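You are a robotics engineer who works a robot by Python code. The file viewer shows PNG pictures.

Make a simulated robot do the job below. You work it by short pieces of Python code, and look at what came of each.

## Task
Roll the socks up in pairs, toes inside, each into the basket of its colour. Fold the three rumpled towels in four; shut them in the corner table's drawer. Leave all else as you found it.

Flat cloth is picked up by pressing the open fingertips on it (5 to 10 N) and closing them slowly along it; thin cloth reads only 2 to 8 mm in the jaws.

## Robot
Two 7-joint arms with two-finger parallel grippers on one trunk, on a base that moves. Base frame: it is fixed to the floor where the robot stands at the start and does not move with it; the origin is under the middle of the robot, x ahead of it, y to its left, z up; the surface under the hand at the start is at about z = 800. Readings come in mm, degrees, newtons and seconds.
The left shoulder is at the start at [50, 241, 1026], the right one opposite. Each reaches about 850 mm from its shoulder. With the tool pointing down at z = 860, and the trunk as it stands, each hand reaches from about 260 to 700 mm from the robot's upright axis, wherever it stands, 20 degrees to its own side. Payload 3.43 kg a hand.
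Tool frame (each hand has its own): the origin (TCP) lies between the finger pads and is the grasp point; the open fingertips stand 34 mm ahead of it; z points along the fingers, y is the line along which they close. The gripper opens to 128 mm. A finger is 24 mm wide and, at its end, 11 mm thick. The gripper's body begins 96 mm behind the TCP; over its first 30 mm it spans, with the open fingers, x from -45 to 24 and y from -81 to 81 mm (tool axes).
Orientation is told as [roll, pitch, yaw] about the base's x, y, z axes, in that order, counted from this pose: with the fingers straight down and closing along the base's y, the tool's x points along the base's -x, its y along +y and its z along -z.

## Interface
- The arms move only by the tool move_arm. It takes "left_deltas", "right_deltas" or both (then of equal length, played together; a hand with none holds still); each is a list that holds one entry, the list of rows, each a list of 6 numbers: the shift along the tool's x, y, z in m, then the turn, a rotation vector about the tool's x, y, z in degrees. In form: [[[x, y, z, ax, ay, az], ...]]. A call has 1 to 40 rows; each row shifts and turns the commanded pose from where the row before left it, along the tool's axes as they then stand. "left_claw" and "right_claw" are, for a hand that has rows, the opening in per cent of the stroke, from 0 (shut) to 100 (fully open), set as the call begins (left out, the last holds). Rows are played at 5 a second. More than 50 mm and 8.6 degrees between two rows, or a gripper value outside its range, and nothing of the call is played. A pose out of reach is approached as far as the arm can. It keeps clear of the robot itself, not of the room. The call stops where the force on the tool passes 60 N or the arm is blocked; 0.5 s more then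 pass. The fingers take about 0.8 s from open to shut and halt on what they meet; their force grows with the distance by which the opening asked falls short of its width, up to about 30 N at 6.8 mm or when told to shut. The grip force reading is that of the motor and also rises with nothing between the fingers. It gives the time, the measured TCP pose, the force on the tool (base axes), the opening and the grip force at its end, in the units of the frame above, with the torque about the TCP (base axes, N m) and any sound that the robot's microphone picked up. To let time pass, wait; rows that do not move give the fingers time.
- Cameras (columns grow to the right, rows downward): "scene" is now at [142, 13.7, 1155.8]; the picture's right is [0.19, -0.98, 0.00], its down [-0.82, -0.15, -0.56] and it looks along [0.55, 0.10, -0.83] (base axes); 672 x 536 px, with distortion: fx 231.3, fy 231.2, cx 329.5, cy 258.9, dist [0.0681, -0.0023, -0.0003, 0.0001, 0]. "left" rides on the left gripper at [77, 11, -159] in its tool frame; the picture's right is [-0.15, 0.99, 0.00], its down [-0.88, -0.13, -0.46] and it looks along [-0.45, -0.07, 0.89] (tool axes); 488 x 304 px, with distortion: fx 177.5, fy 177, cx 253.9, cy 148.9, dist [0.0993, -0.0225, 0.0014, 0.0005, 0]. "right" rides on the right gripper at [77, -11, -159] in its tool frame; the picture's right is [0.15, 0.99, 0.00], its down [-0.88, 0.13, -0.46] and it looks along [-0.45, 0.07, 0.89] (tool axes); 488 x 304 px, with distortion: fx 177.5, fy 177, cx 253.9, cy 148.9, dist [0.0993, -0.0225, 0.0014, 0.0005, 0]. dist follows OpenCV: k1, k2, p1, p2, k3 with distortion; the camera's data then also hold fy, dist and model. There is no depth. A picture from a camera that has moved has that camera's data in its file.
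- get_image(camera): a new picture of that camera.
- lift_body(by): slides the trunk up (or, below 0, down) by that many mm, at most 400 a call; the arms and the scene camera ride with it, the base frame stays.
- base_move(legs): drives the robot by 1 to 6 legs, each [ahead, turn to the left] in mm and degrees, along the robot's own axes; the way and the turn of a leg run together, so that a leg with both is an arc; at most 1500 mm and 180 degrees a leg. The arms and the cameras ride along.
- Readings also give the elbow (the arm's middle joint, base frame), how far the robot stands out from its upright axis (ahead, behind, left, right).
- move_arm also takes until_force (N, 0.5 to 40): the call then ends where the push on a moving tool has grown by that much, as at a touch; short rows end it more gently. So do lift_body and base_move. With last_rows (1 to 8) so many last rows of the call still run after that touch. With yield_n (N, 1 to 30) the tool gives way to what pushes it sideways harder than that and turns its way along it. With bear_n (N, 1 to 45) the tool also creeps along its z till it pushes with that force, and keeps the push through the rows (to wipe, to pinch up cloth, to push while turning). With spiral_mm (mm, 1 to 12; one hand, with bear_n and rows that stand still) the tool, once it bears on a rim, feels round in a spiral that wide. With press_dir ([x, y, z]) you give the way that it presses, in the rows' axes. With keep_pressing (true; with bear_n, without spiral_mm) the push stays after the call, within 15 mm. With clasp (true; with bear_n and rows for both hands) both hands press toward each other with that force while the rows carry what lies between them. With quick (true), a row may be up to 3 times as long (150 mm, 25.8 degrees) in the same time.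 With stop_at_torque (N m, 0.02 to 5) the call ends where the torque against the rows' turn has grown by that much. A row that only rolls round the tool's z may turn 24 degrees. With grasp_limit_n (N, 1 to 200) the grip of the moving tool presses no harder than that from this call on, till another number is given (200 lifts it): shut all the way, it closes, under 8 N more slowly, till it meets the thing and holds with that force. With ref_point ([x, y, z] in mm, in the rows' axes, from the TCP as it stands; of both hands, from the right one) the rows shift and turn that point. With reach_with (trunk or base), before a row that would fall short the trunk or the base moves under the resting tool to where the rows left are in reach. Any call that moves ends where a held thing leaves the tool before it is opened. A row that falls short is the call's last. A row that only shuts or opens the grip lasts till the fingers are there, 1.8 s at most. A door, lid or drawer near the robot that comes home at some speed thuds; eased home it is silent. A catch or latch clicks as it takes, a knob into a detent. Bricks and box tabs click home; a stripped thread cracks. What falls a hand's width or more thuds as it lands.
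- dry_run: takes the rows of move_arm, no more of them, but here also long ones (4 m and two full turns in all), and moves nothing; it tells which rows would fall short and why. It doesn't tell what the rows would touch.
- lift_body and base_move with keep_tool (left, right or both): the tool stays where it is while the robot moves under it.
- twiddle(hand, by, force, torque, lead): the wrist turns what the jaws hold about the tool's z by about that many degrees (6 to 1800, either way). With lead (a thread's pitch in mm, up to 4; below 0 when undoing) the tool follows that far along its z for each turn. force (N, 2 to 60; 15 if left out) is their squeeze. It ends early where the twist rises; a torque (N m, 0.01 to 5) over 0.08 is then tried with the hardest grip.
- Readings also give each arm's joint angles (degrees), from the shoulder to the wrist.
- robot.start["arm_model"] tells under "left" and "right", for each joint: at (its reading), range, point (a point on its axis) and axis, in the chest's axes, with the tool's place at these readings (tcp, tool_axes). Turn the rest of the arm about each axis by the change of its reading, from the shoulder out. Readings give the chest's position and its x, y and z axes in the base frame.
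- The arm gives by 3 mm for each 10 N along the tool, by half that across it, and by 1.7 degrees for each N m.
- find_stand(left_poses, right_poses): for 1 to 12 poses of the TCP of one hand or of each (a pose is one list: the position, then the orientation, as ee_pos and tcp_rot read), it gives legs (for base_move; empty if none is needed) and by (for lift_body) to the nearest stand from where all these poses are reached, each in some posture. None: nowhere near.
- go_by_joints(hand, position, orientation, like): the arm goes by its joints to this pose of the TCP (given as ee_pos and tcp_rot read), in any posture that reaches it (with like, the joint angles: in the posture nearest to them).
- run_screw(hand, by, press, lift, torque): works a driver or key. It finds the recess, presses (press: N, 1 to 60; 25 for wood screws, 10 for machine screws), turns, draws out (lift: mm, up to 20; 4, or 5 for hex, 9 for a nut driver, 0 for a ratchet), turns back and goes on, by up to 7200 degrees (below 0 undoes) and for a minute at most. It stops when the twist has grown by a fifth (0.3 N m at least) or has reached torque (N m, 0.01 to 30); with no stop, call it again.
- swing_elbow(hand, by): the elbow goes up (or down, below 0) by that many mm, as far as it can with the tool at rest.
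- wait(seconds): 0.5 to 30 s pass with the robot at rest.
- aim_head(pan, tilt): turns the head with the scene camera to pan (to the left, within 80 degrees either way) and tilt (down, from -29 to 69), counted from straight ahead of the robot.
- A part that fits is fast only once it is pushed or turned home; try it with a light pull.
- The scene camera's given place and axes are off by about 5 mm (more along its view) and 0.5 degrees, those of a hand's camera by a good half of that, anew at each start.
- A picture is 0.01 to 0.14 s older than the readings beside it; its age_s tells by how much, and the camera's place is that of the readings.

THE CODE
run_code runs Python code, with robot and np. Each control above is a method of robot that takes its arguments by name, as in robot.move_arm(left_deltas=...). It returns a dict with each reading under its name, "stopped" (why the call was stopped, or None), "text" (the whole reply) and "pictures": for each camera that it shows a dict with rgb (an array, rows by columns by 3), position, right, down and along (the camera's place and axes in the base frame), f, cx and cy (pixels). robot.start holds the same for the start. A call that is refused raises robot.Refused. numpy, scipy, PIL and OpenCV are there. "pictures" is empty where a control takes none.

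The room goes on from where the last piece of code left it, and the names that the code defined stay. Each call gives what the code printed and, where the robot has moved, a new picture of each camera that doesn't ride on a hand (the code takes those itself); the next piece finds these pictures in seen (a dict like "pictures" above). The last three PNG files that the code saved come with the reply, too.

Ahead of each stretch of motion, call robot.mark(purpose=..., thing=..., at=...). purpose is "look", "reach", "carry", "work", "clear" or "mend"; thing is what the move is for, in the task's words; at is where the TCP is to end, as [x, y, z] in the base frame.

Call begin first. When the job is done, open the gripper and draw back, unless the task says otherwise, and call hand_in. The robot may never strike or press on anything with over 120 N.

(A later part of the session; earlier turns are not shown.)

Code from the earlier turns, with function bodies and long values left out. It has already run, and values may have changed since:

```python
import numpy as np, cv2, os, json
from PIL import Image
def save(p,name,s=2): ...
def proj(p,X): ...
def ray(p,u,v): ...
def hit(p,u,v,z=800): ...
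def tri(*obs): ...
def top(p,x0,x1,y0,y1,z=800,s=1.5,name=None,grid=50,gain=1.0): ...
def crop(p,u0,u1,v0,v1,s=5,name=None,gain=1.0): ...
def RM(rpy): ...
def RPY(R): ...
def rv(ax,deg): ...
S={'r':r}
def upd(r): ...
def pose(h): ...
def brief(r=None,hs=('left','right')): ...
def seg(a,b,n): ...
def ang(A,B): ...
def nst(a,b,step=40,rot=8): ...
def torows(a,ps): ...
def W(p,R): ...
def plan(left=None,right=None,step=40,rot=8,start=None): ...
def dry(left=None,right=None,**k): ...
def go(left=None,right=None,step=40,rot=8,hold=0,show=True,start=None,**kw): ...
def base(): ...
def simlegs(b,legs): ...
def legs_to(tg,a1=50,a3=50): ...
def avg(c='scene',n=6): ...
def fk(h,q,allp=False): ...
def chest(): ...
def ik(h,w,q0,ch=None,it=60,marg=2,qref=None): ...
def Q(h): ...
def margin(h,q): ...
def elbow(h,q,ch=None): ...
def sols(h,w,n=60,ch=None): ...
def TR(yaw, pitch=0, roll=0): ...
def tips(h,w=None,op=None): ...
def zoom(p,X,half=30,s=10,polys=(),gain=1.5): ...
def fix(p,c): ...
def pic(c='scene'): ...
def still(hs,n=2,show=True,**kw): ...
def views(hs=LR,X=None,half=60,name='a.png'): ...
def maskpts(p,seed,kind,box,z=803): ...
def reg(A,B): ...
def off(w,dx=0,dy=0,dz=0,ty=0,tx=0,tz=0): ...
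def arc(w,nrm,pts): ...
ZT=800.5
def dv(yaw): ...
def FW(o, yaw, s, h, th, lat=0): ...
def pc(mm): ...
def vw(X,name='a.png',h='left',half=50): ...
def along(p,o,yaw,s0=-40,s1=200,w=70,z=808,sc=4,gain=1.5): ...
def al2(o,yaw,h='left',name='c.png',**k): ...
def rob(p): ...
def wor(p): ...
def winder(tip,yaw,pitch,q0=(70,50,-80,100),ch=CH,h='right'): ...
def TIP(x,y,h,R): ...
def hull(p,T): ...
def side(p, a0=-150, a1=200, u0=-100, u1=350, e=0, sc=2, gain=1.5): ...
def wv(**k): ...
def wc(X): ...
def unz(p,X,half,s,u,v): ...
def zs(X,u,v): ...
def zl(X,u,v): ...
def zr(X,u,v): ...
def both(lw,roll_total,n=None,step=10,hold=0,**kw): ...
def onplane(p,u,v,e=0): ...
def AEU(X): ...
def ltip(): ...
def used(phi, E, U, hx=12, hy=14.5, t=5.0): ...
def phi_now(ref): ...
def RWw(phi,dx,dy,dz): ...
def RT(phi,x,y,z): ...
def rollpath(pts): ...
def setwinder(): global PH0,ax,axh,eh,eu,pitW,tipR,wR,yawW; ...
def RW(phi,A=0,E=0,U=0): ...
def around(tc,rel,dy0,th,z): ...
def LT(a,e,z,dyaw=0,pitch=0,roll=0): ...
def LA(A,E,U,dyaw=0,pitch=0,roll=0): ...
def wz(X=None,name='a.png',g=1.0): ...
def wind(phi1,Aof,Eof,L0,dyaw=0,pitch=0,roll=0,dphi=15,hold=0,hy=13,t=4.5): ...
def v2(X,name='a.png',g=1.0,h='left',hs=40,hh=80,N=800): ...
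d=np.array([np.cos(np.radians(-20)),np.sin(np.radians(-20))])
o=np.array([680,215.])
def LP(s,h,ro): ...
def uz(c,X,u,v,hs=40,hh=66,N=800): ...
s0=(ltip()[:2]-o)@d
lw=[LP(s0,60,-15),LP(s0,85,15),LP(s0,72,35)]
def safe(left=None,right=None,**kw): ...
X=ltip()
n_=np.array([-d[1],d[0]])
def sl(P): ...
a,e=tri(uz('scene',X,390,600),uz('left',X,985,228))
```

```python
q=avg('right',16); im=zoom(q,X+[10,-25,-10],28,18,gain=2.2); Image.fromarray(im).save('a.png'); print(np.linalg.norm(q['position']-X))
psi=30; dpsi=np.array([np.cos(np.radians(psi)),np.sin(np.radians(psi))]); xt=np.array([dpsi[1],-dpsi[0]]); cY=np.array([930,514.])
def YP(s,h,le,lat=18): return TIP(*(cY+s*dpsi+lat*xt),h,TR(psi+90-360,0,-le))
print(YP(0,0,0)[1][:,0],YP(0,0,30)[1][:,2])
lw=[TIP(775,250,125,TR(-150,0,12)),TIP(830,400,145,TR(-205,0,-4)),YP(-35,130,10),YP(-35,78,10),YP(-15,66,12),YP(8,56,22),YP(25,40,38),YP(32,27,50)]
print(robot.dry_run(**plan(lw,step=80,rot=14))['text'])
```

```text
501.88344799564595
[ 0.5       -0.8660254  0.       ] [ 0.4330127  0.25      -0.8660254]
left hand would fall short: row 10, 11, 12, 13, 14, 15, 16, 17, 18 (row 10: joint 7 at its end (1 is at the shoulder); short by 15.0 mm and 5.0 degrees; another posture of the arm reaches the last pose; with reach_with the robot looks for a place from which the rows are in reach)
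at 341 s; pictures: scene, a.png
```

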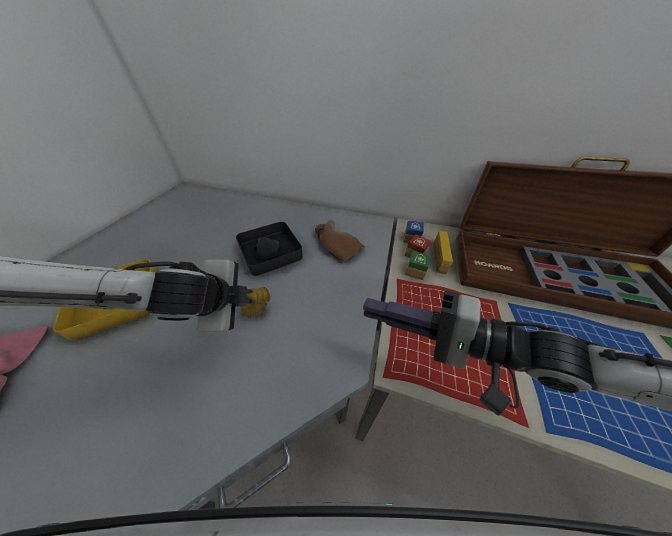

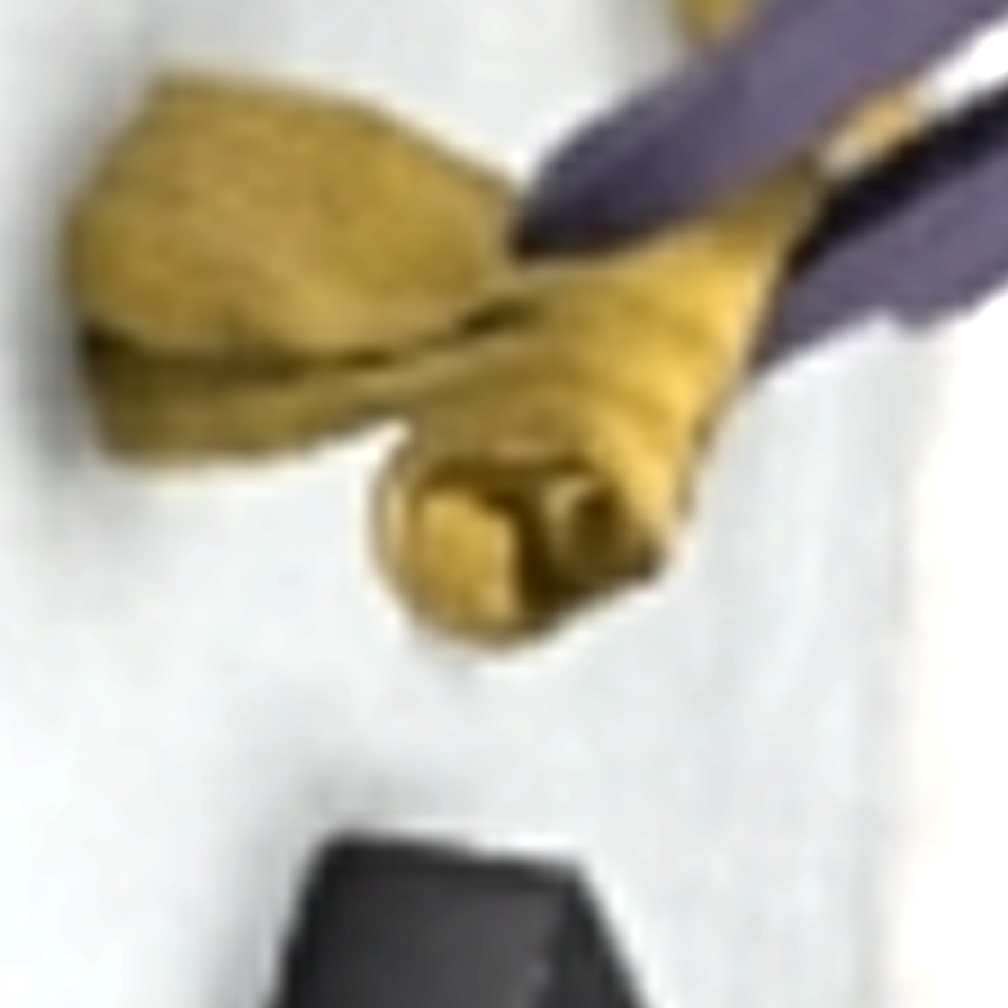

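```python
psi=-10; dpsi=np.array([np.cos(np.radians(psi)),np.sin(np.radians(psi))]); xt=np.array([dpsi[1],-dpsi[0]])
def YP(s,h,le,lat=18): return TIP(*(cY+s*dpsi+lat*xt),h,TR(psi+90,0,-le))
lw=[TIP(770,250,125,TR(-60,8,12)),TIP(810,380,145,TR(20,10,0)),YP(-33,132,10),YP(-33,78,10),YP(-13,66,12),YP(10,56,22)]
robot.mark(purpose='carry',thing='yellow sock roll into the yellow basket, cuffs tucked under',at=YP(32,27,50)[0].round().tolist())
print(robot.dry_run(**plan(lw+[YP(25,40,38),YP(32,27,50)],step=80,rot=14))['text'])
safe(left=lw,step=[30,30,30,14,7,7],rot=8.5)
v2(ltip(),hs=40,hh=66)
```

```text
every row is in reach
t 348.4 stopped None
  left [925.3, 496.8, 889.4] [-22.5, -0.1, 79.8] F [-2.9, -1.3, 2.0] open 10.8 g 22.1 q [94.3, 69.8, -115.2, 72.1, 92.7, -48.4, 103.4] elb [564.0, 595.0, 1205.0]
  >> left joints allow a turn about the tool's z of: [270.0, -70.0]
at 348 s; pictures: scene, a.png
```

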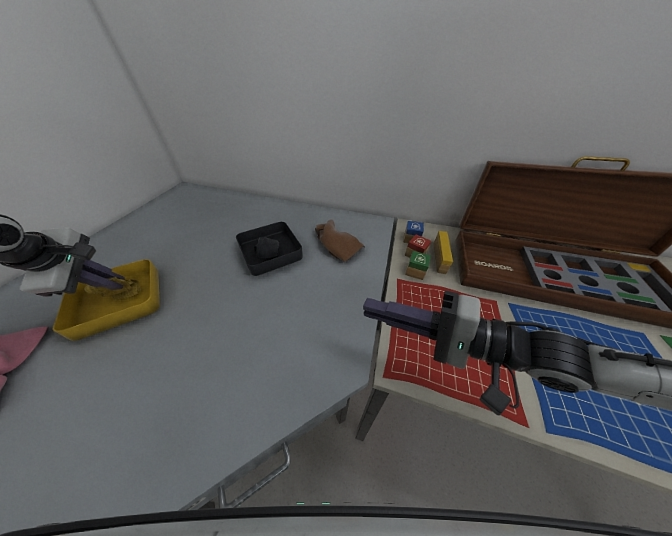

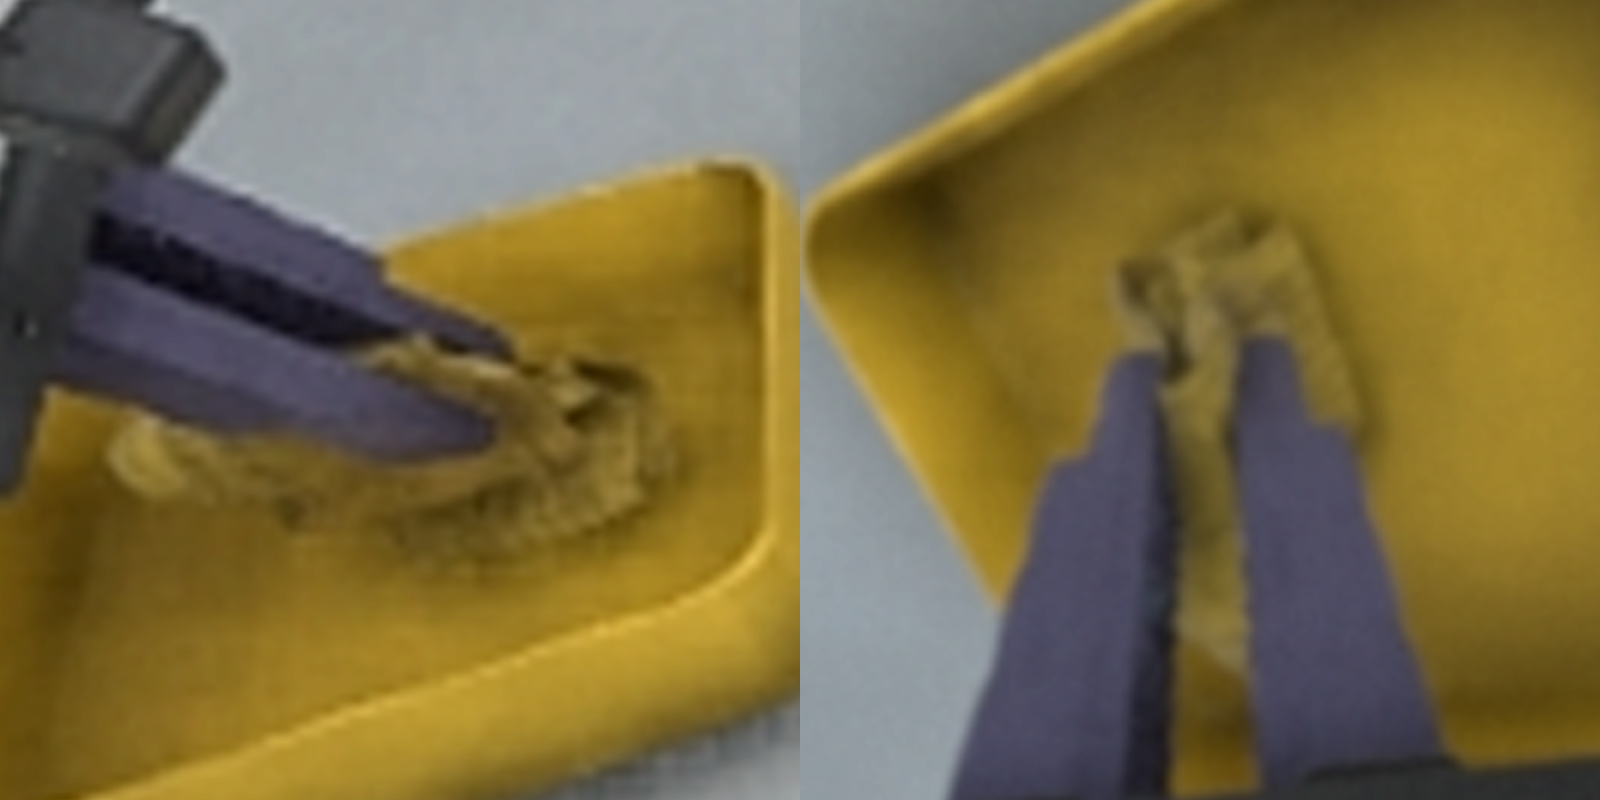

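```python
safe(left=[YP(22,40,38),YP(26,25,53)],step=7,rot=5)
v2(ltip(),hs=40,hh=66)
```

```text
t 350.5 stopped None
  left [926.1, 495.8, 846.7] [-52.4, 0.2, 79.9] F [-3.3, -2.5, 3.4] open 10.8 g 21.3 q [56.1, 78.7, -90.6, 85.4, 13.6, -15.0, 172.8] elb [515.0, 629.0, 1161.0]
  >> left joints allow a turn about the tool's z of: [360.0, -220.0]
at 351 s; pictures: scene, a.png
```

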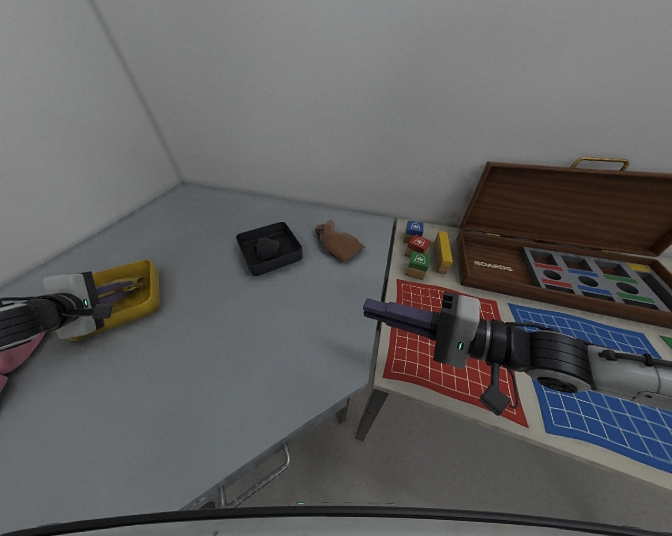

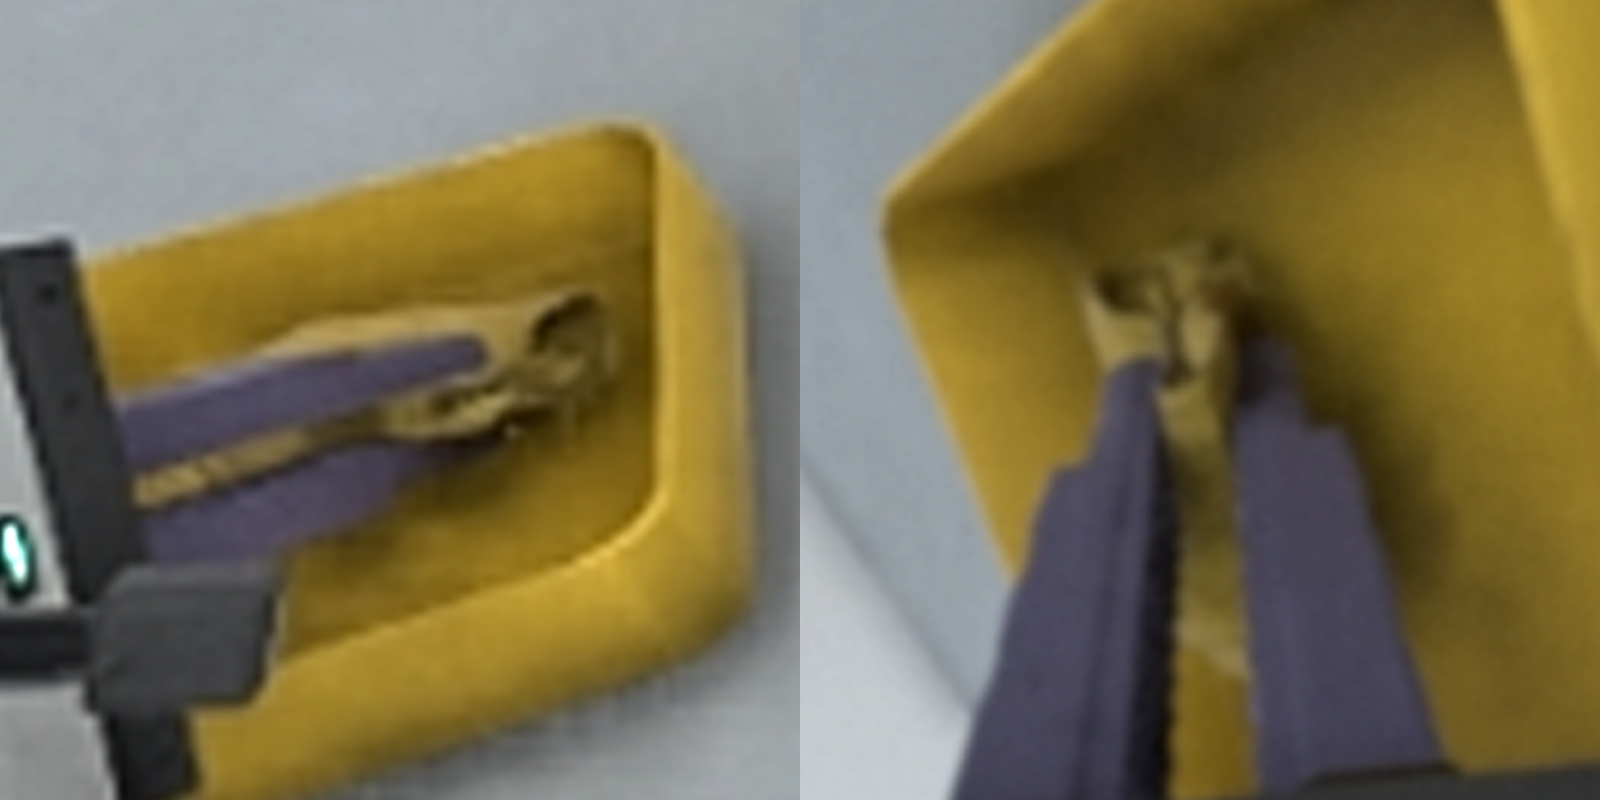

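```python
safe(left=[TIP(965,495,26,TR(88,0,-47)),TIP(988,501,24,TR(97,0,-45))],step=7,rot=4)
v2(ltip(),hs=40,hh=66)
```

```text
t 352.7 stopped None
  left [963.7, 497.4, 849.2] [-45.2, -0.1, 96.8] F [-4.3, -1.0, 3.0] open 10.8 g 21.3 q [61.6, 69.1, -87.2, 78.1, 37.4, -35.6, 159.3] elb [554.0, 596.0, 1145.0]
  >> left joints allow a turn about the tool's z of: [360.0, -20.0]
at 353 s; pictures: scene, a.png
```

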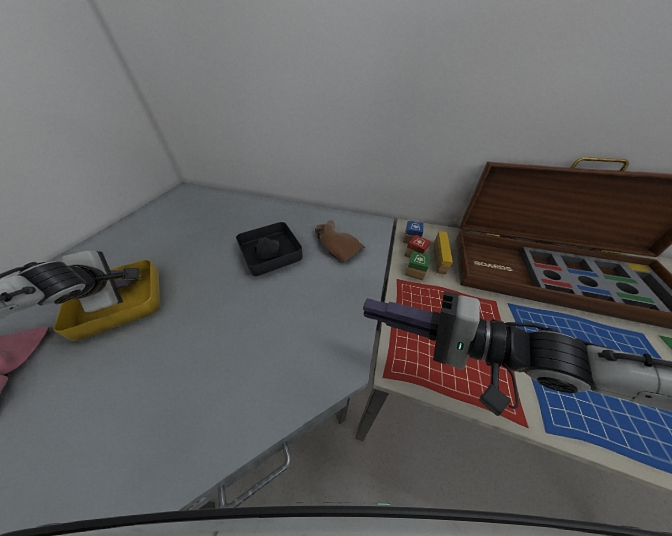

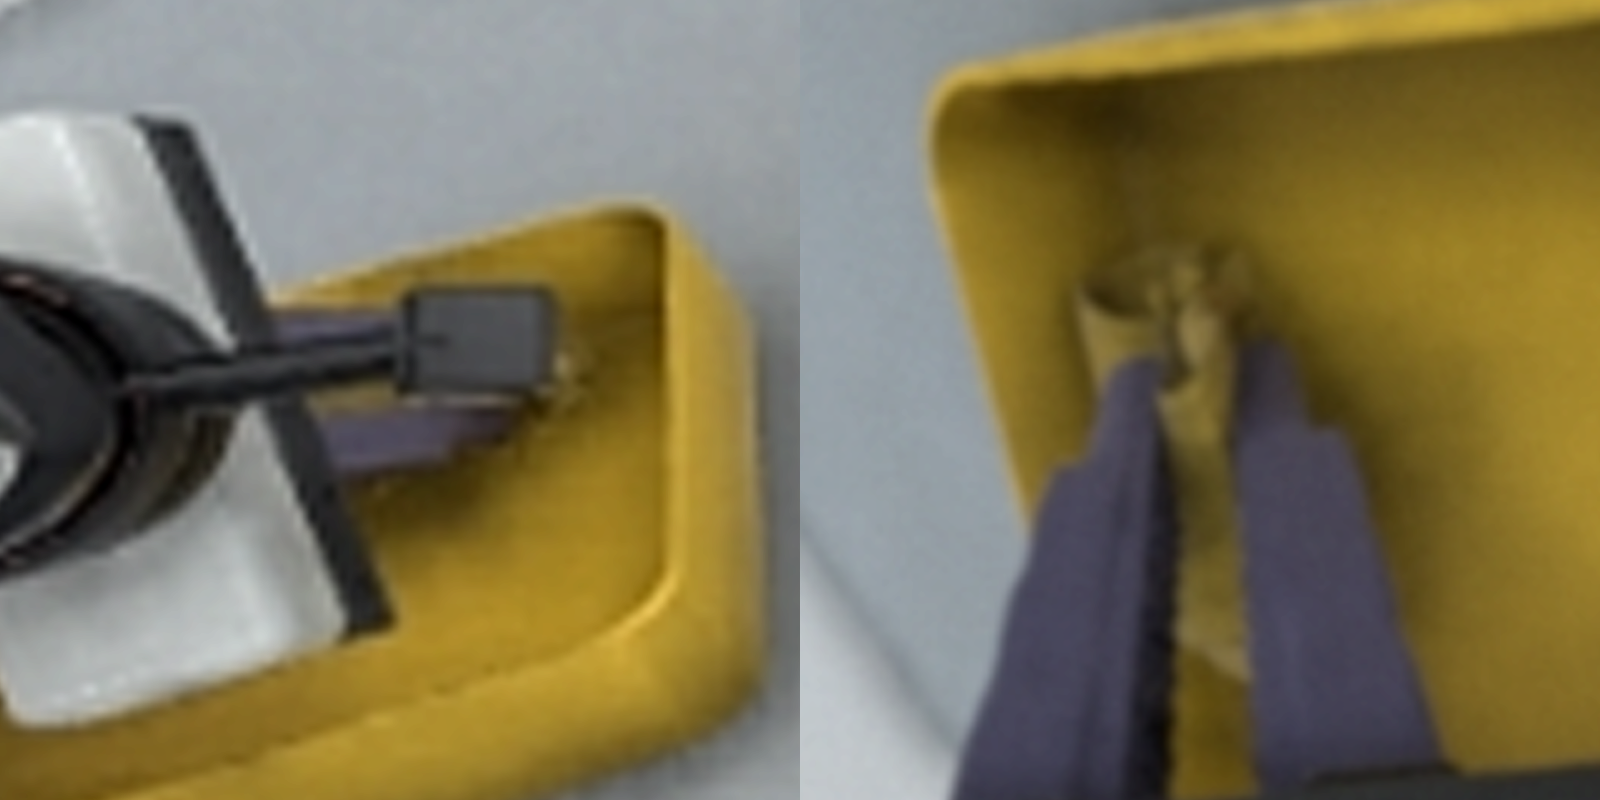

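```python
w=TIP(995,502,24,TR(97,0,-45))
go(left=[w],step=4,show=False)
robot.mark(purpose='clear',thing='yellow sock roll',at=off(w,tx=31,tz=-25)[0].round().tolist())
still(['left'],3,left_claw=pc(25),grasp_limit_n=200,show=False)
q1=pic('left')
go(left=[off(w,tx=10),off(w,tx=29,tz=-2)],step=5,hold=1)
v2(ltip(),hs=40,hh=66); Image.fromarray(zoom(q1,[995,502,824],66,6)).save('b.png')
```

```text
t 356.4 stopped None
  left [973.5, 470.1, 850.4] [-44.9, 0.2, 97.2] F [-4.4, -0.5, 1.6] open 25.1 g 0.3 q [62.1, 65.4, -85.8, 76.9, 37.2, -38.9, 159.6] elb [566.0, 582.0, 1138.0]
  >> left joints allow a turn about the tool's z of: [360.0, -20.0]
at 356 s; pictures: scene, a.png, b.png
```

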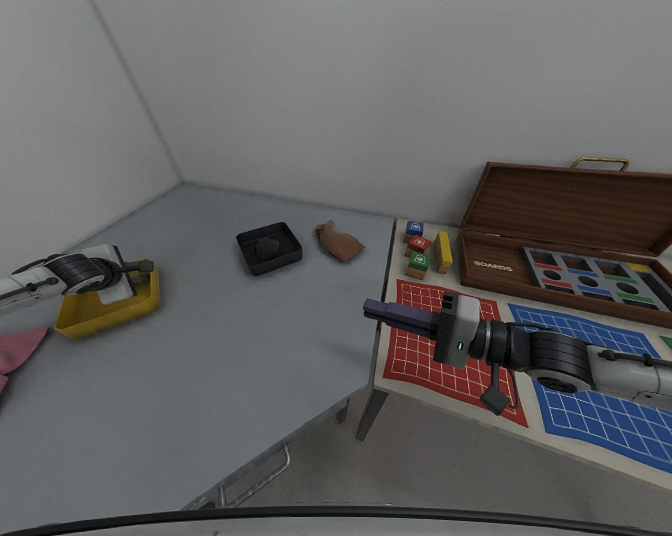

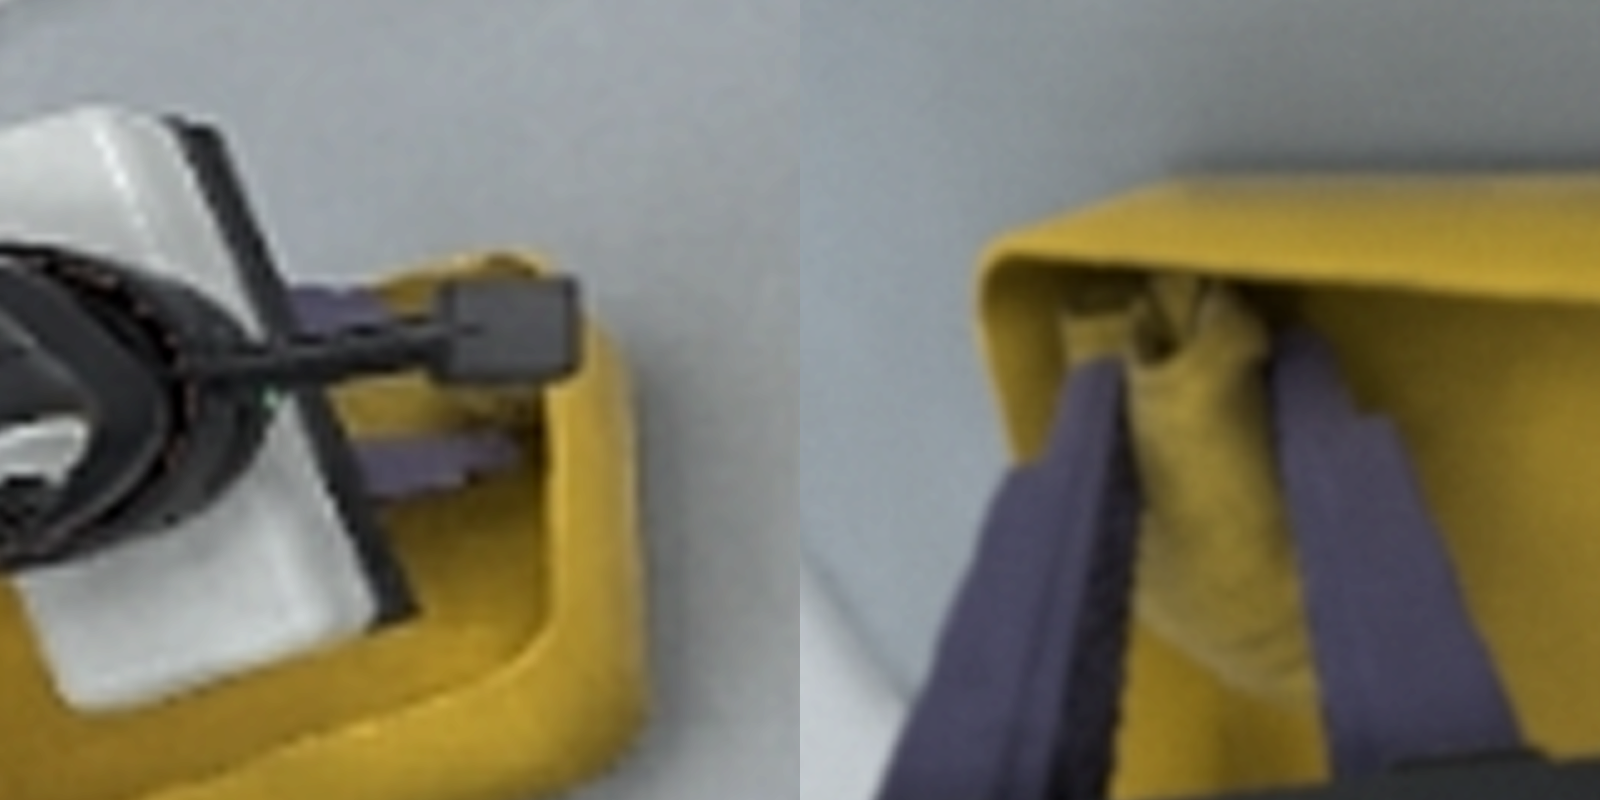

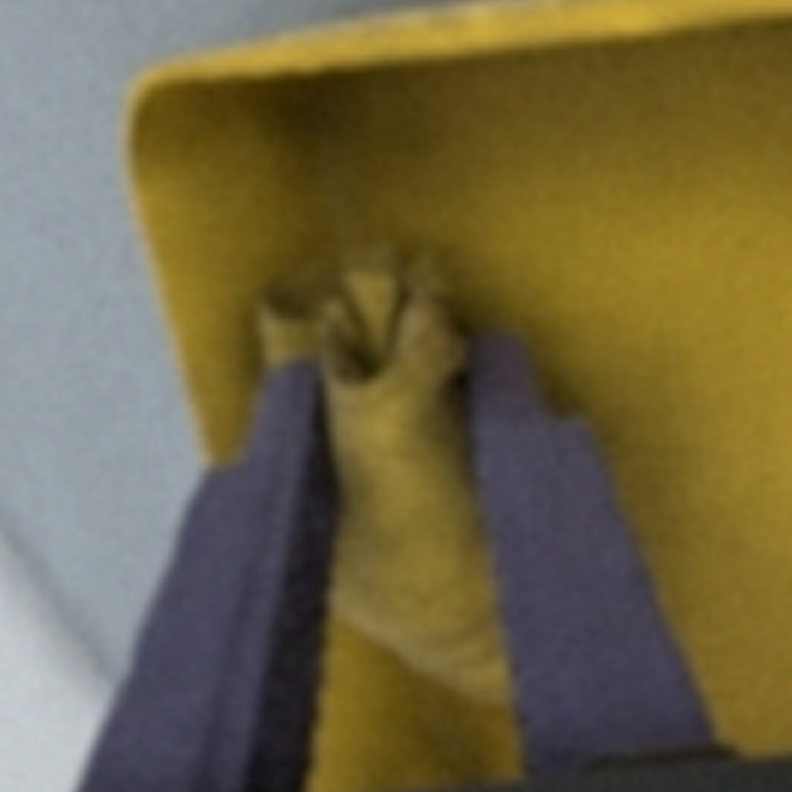

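```python
w=pose('left')
go(left=[off(w,tz=-5,ty=-2)],step=5,left_claw=pc(46),hold=1,show=False)
go(left=[off(w,tz=-20,ty=-2),off(w,tz=-50,ty=-2),off(w,tz=-75,dz=15)],step=[5,10,16])
v2([995,500,820],hs=40,hh=50)
```

```text
t 359.7 stopped None
  left [919.6, 463.3, 919.0] [-44.9, 0.2, 97.2] F [-2.7, 0.0, 0.8] open 45.9 g 0.0 q [64.5, 77.2, -81.9, 98.4, 37.9, -50.5, 161.2] elb [528.0, 622.0, 1170.0]
  >> left joints allow a turn about the tool's z of: [350.0, -10.0]
at 360 s; pictures: scene, a.png
```

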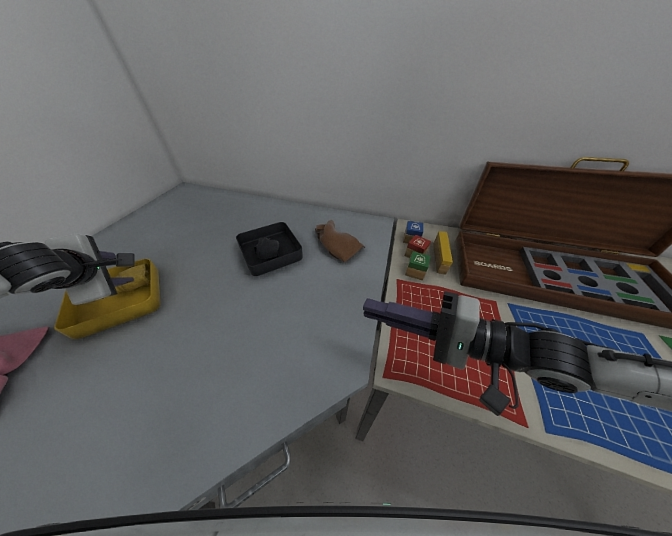

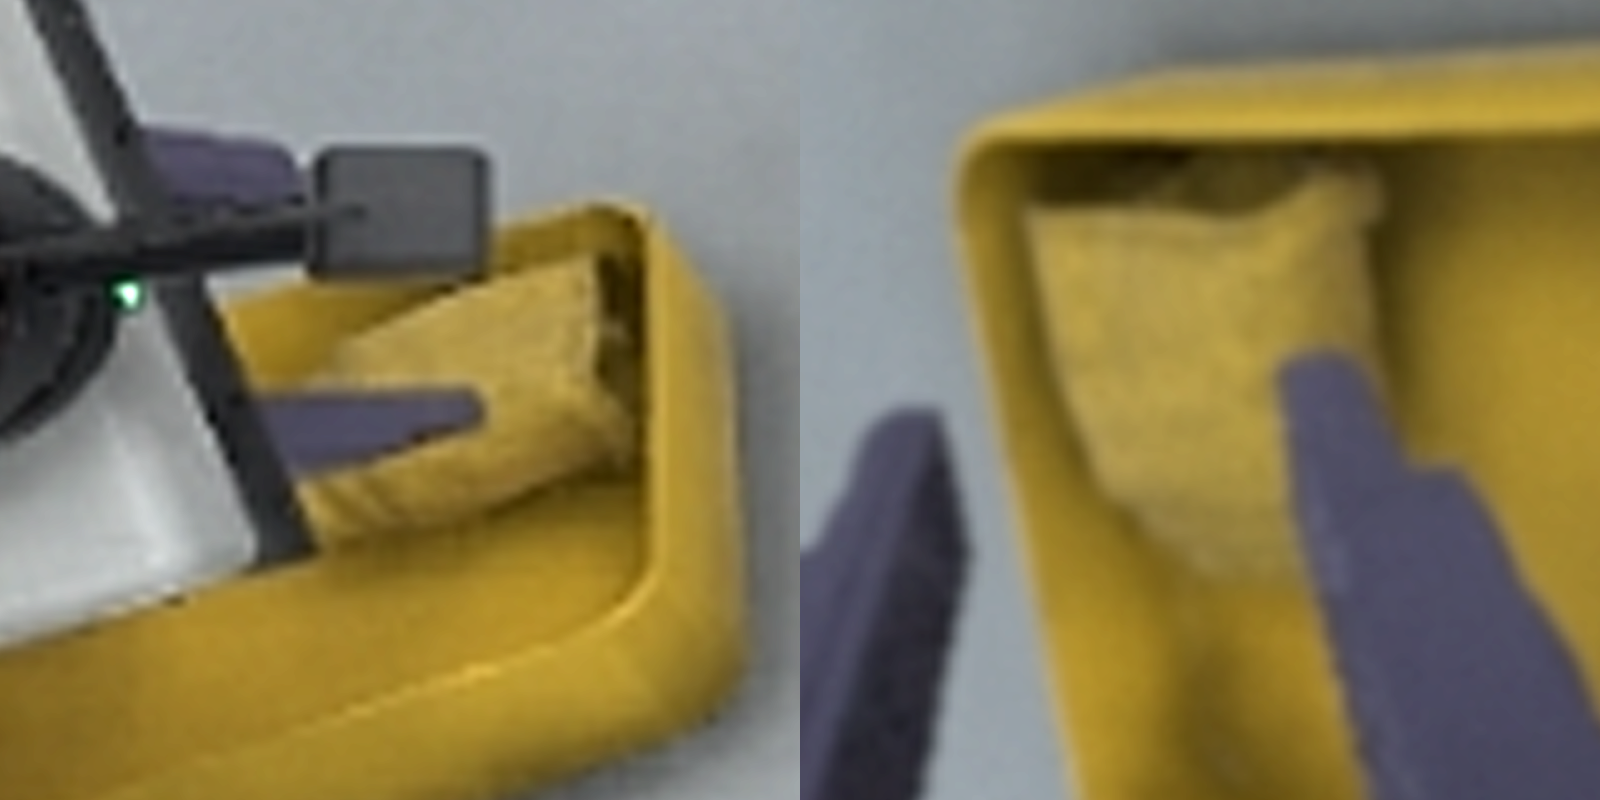

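```python
robot.mark(purpose='reach',thing='pink towel',at=[690,760,919])
r=upd(robot.base_move(legs=[[0,28.5]])); brief(); print(base(),chest()[0])
p=avg('scene',8); S['p']=p
Image.fromarray(np.hstack([zoom(p,[990,490,820],30,12,gain=1.8),(255*(zoom(p,[985,100,820],30,12,gain=1.8)/255.)**.6).astype(np.uint8)])).save('a.png')
q=avg('left',4); S['left']=q; save(q,'b.png',3)
```

```text
t 361.6 stopped None
  left [690.6, 761.4, 918.5] [-44.9, 0.2, 125.7] F [-0.7, -2.7, 0.4] open 45.9 g 0.0 q [64.3, 77.1, -81.8, 98.3, 37.9, -50.4, 161.1] elb [271.0, 714.0, 1170.0]
  right [621.1, 120.8, 976.8] [77.8, 3.9, -18.7] F [-3.4, 2.5, 2.8] open 7.8 g 0.0 q [65.9, 73.6, -104.1, 127.3, 47.2, 12.3, 106.0] elb [439.0, -345.0, 1158.0]
[218.5 159.9   8.4] [ 218.8  161.3 1205.9]
at 362 s; pictures: scene, a.png, b.png
```

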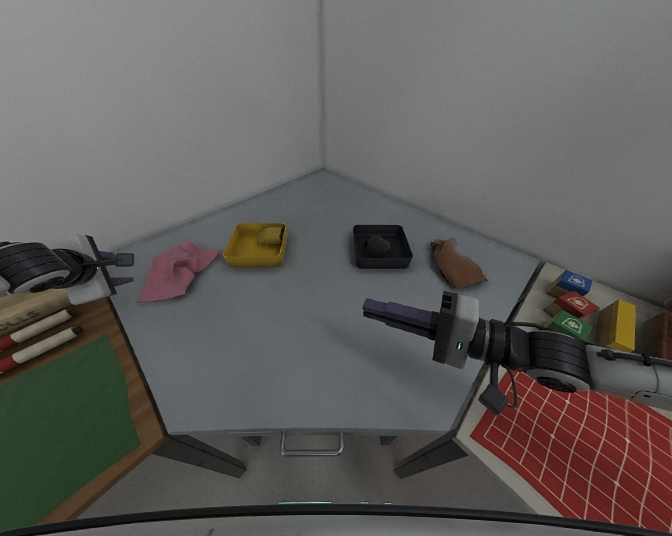

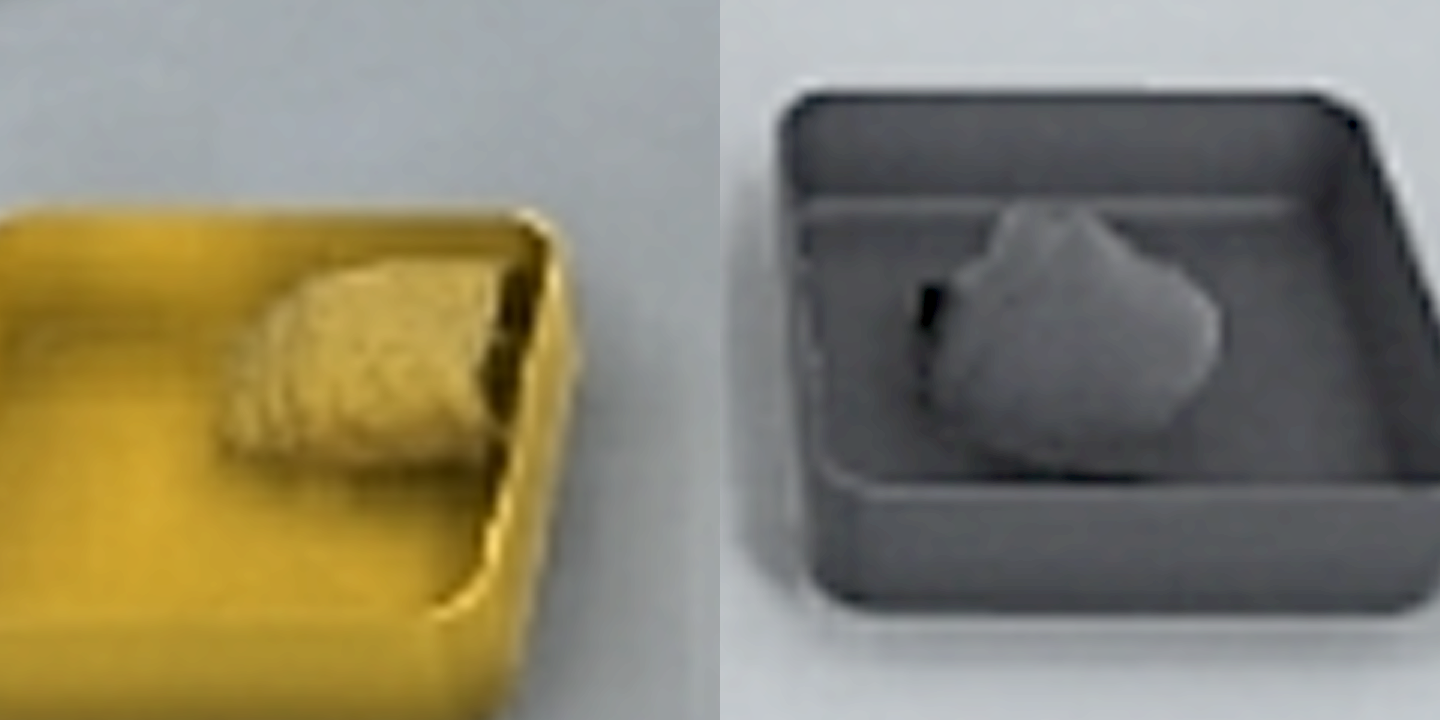

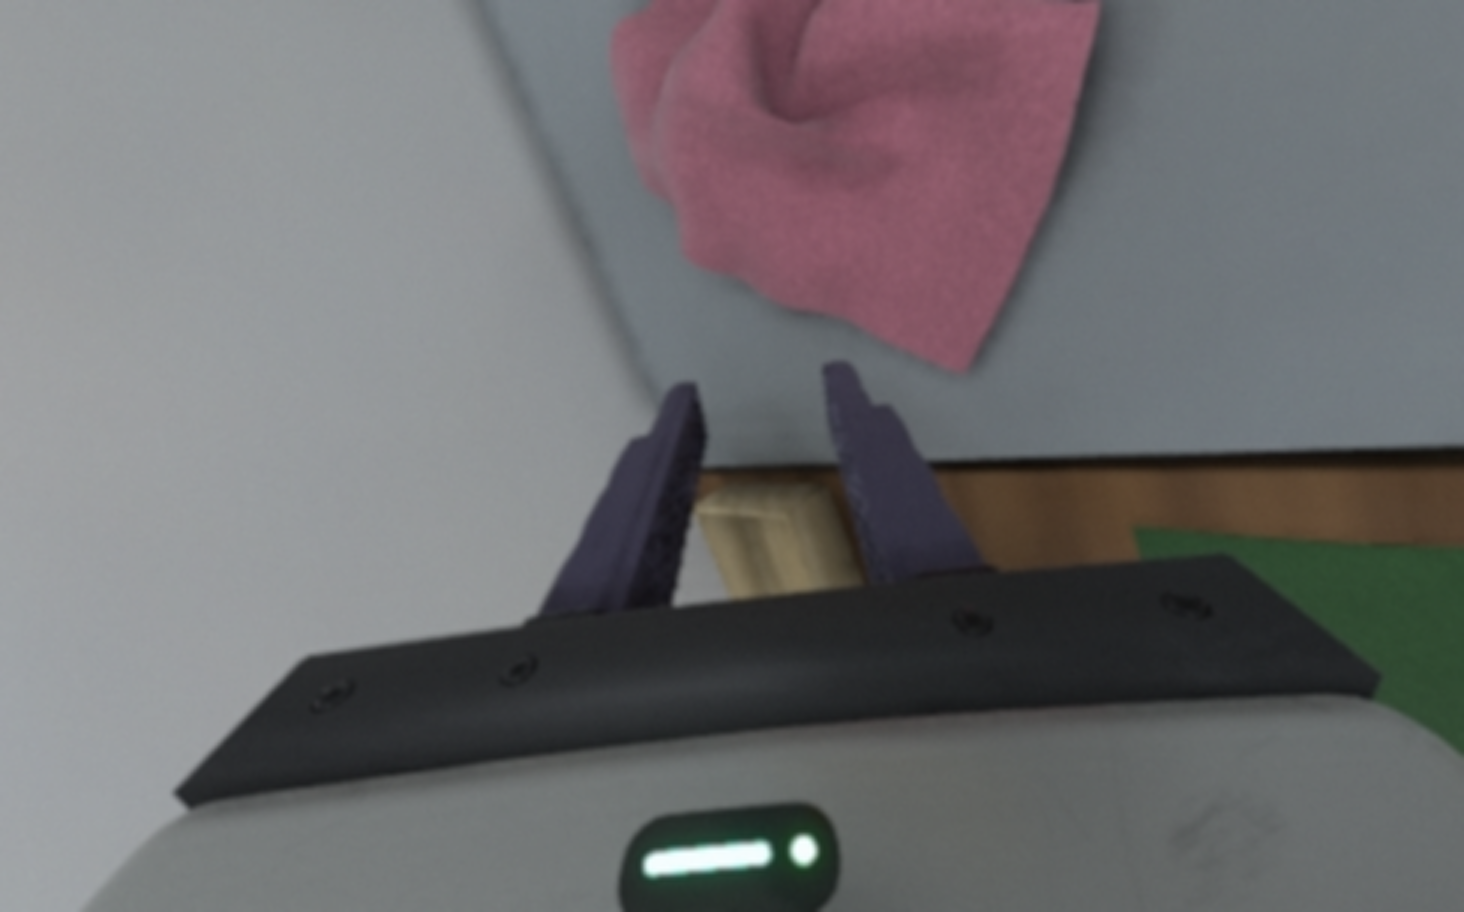

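```python
p=avg('scene',12); S['p']=p
Image.fromarray(np.hstack([top(q,620,1000,560,920,z=805,s=2.1,gain=1.5),top(p,620,1000,560,920,z=805,s=2.1,gain=1.6)])).save('a.png')
Image.fromarray(np.hstack([zoom(p,[800,745,815],48,8,gain=1.8),zoom(p,[970,-140,815],32,12,gain=2.0)])).save('b.png')
top(p,780,1160,-320,60,z=805,s=2.4,gain=2,name='c.png');
```

```text
at 362 s; pictures: a.png, b.png, c.png
```

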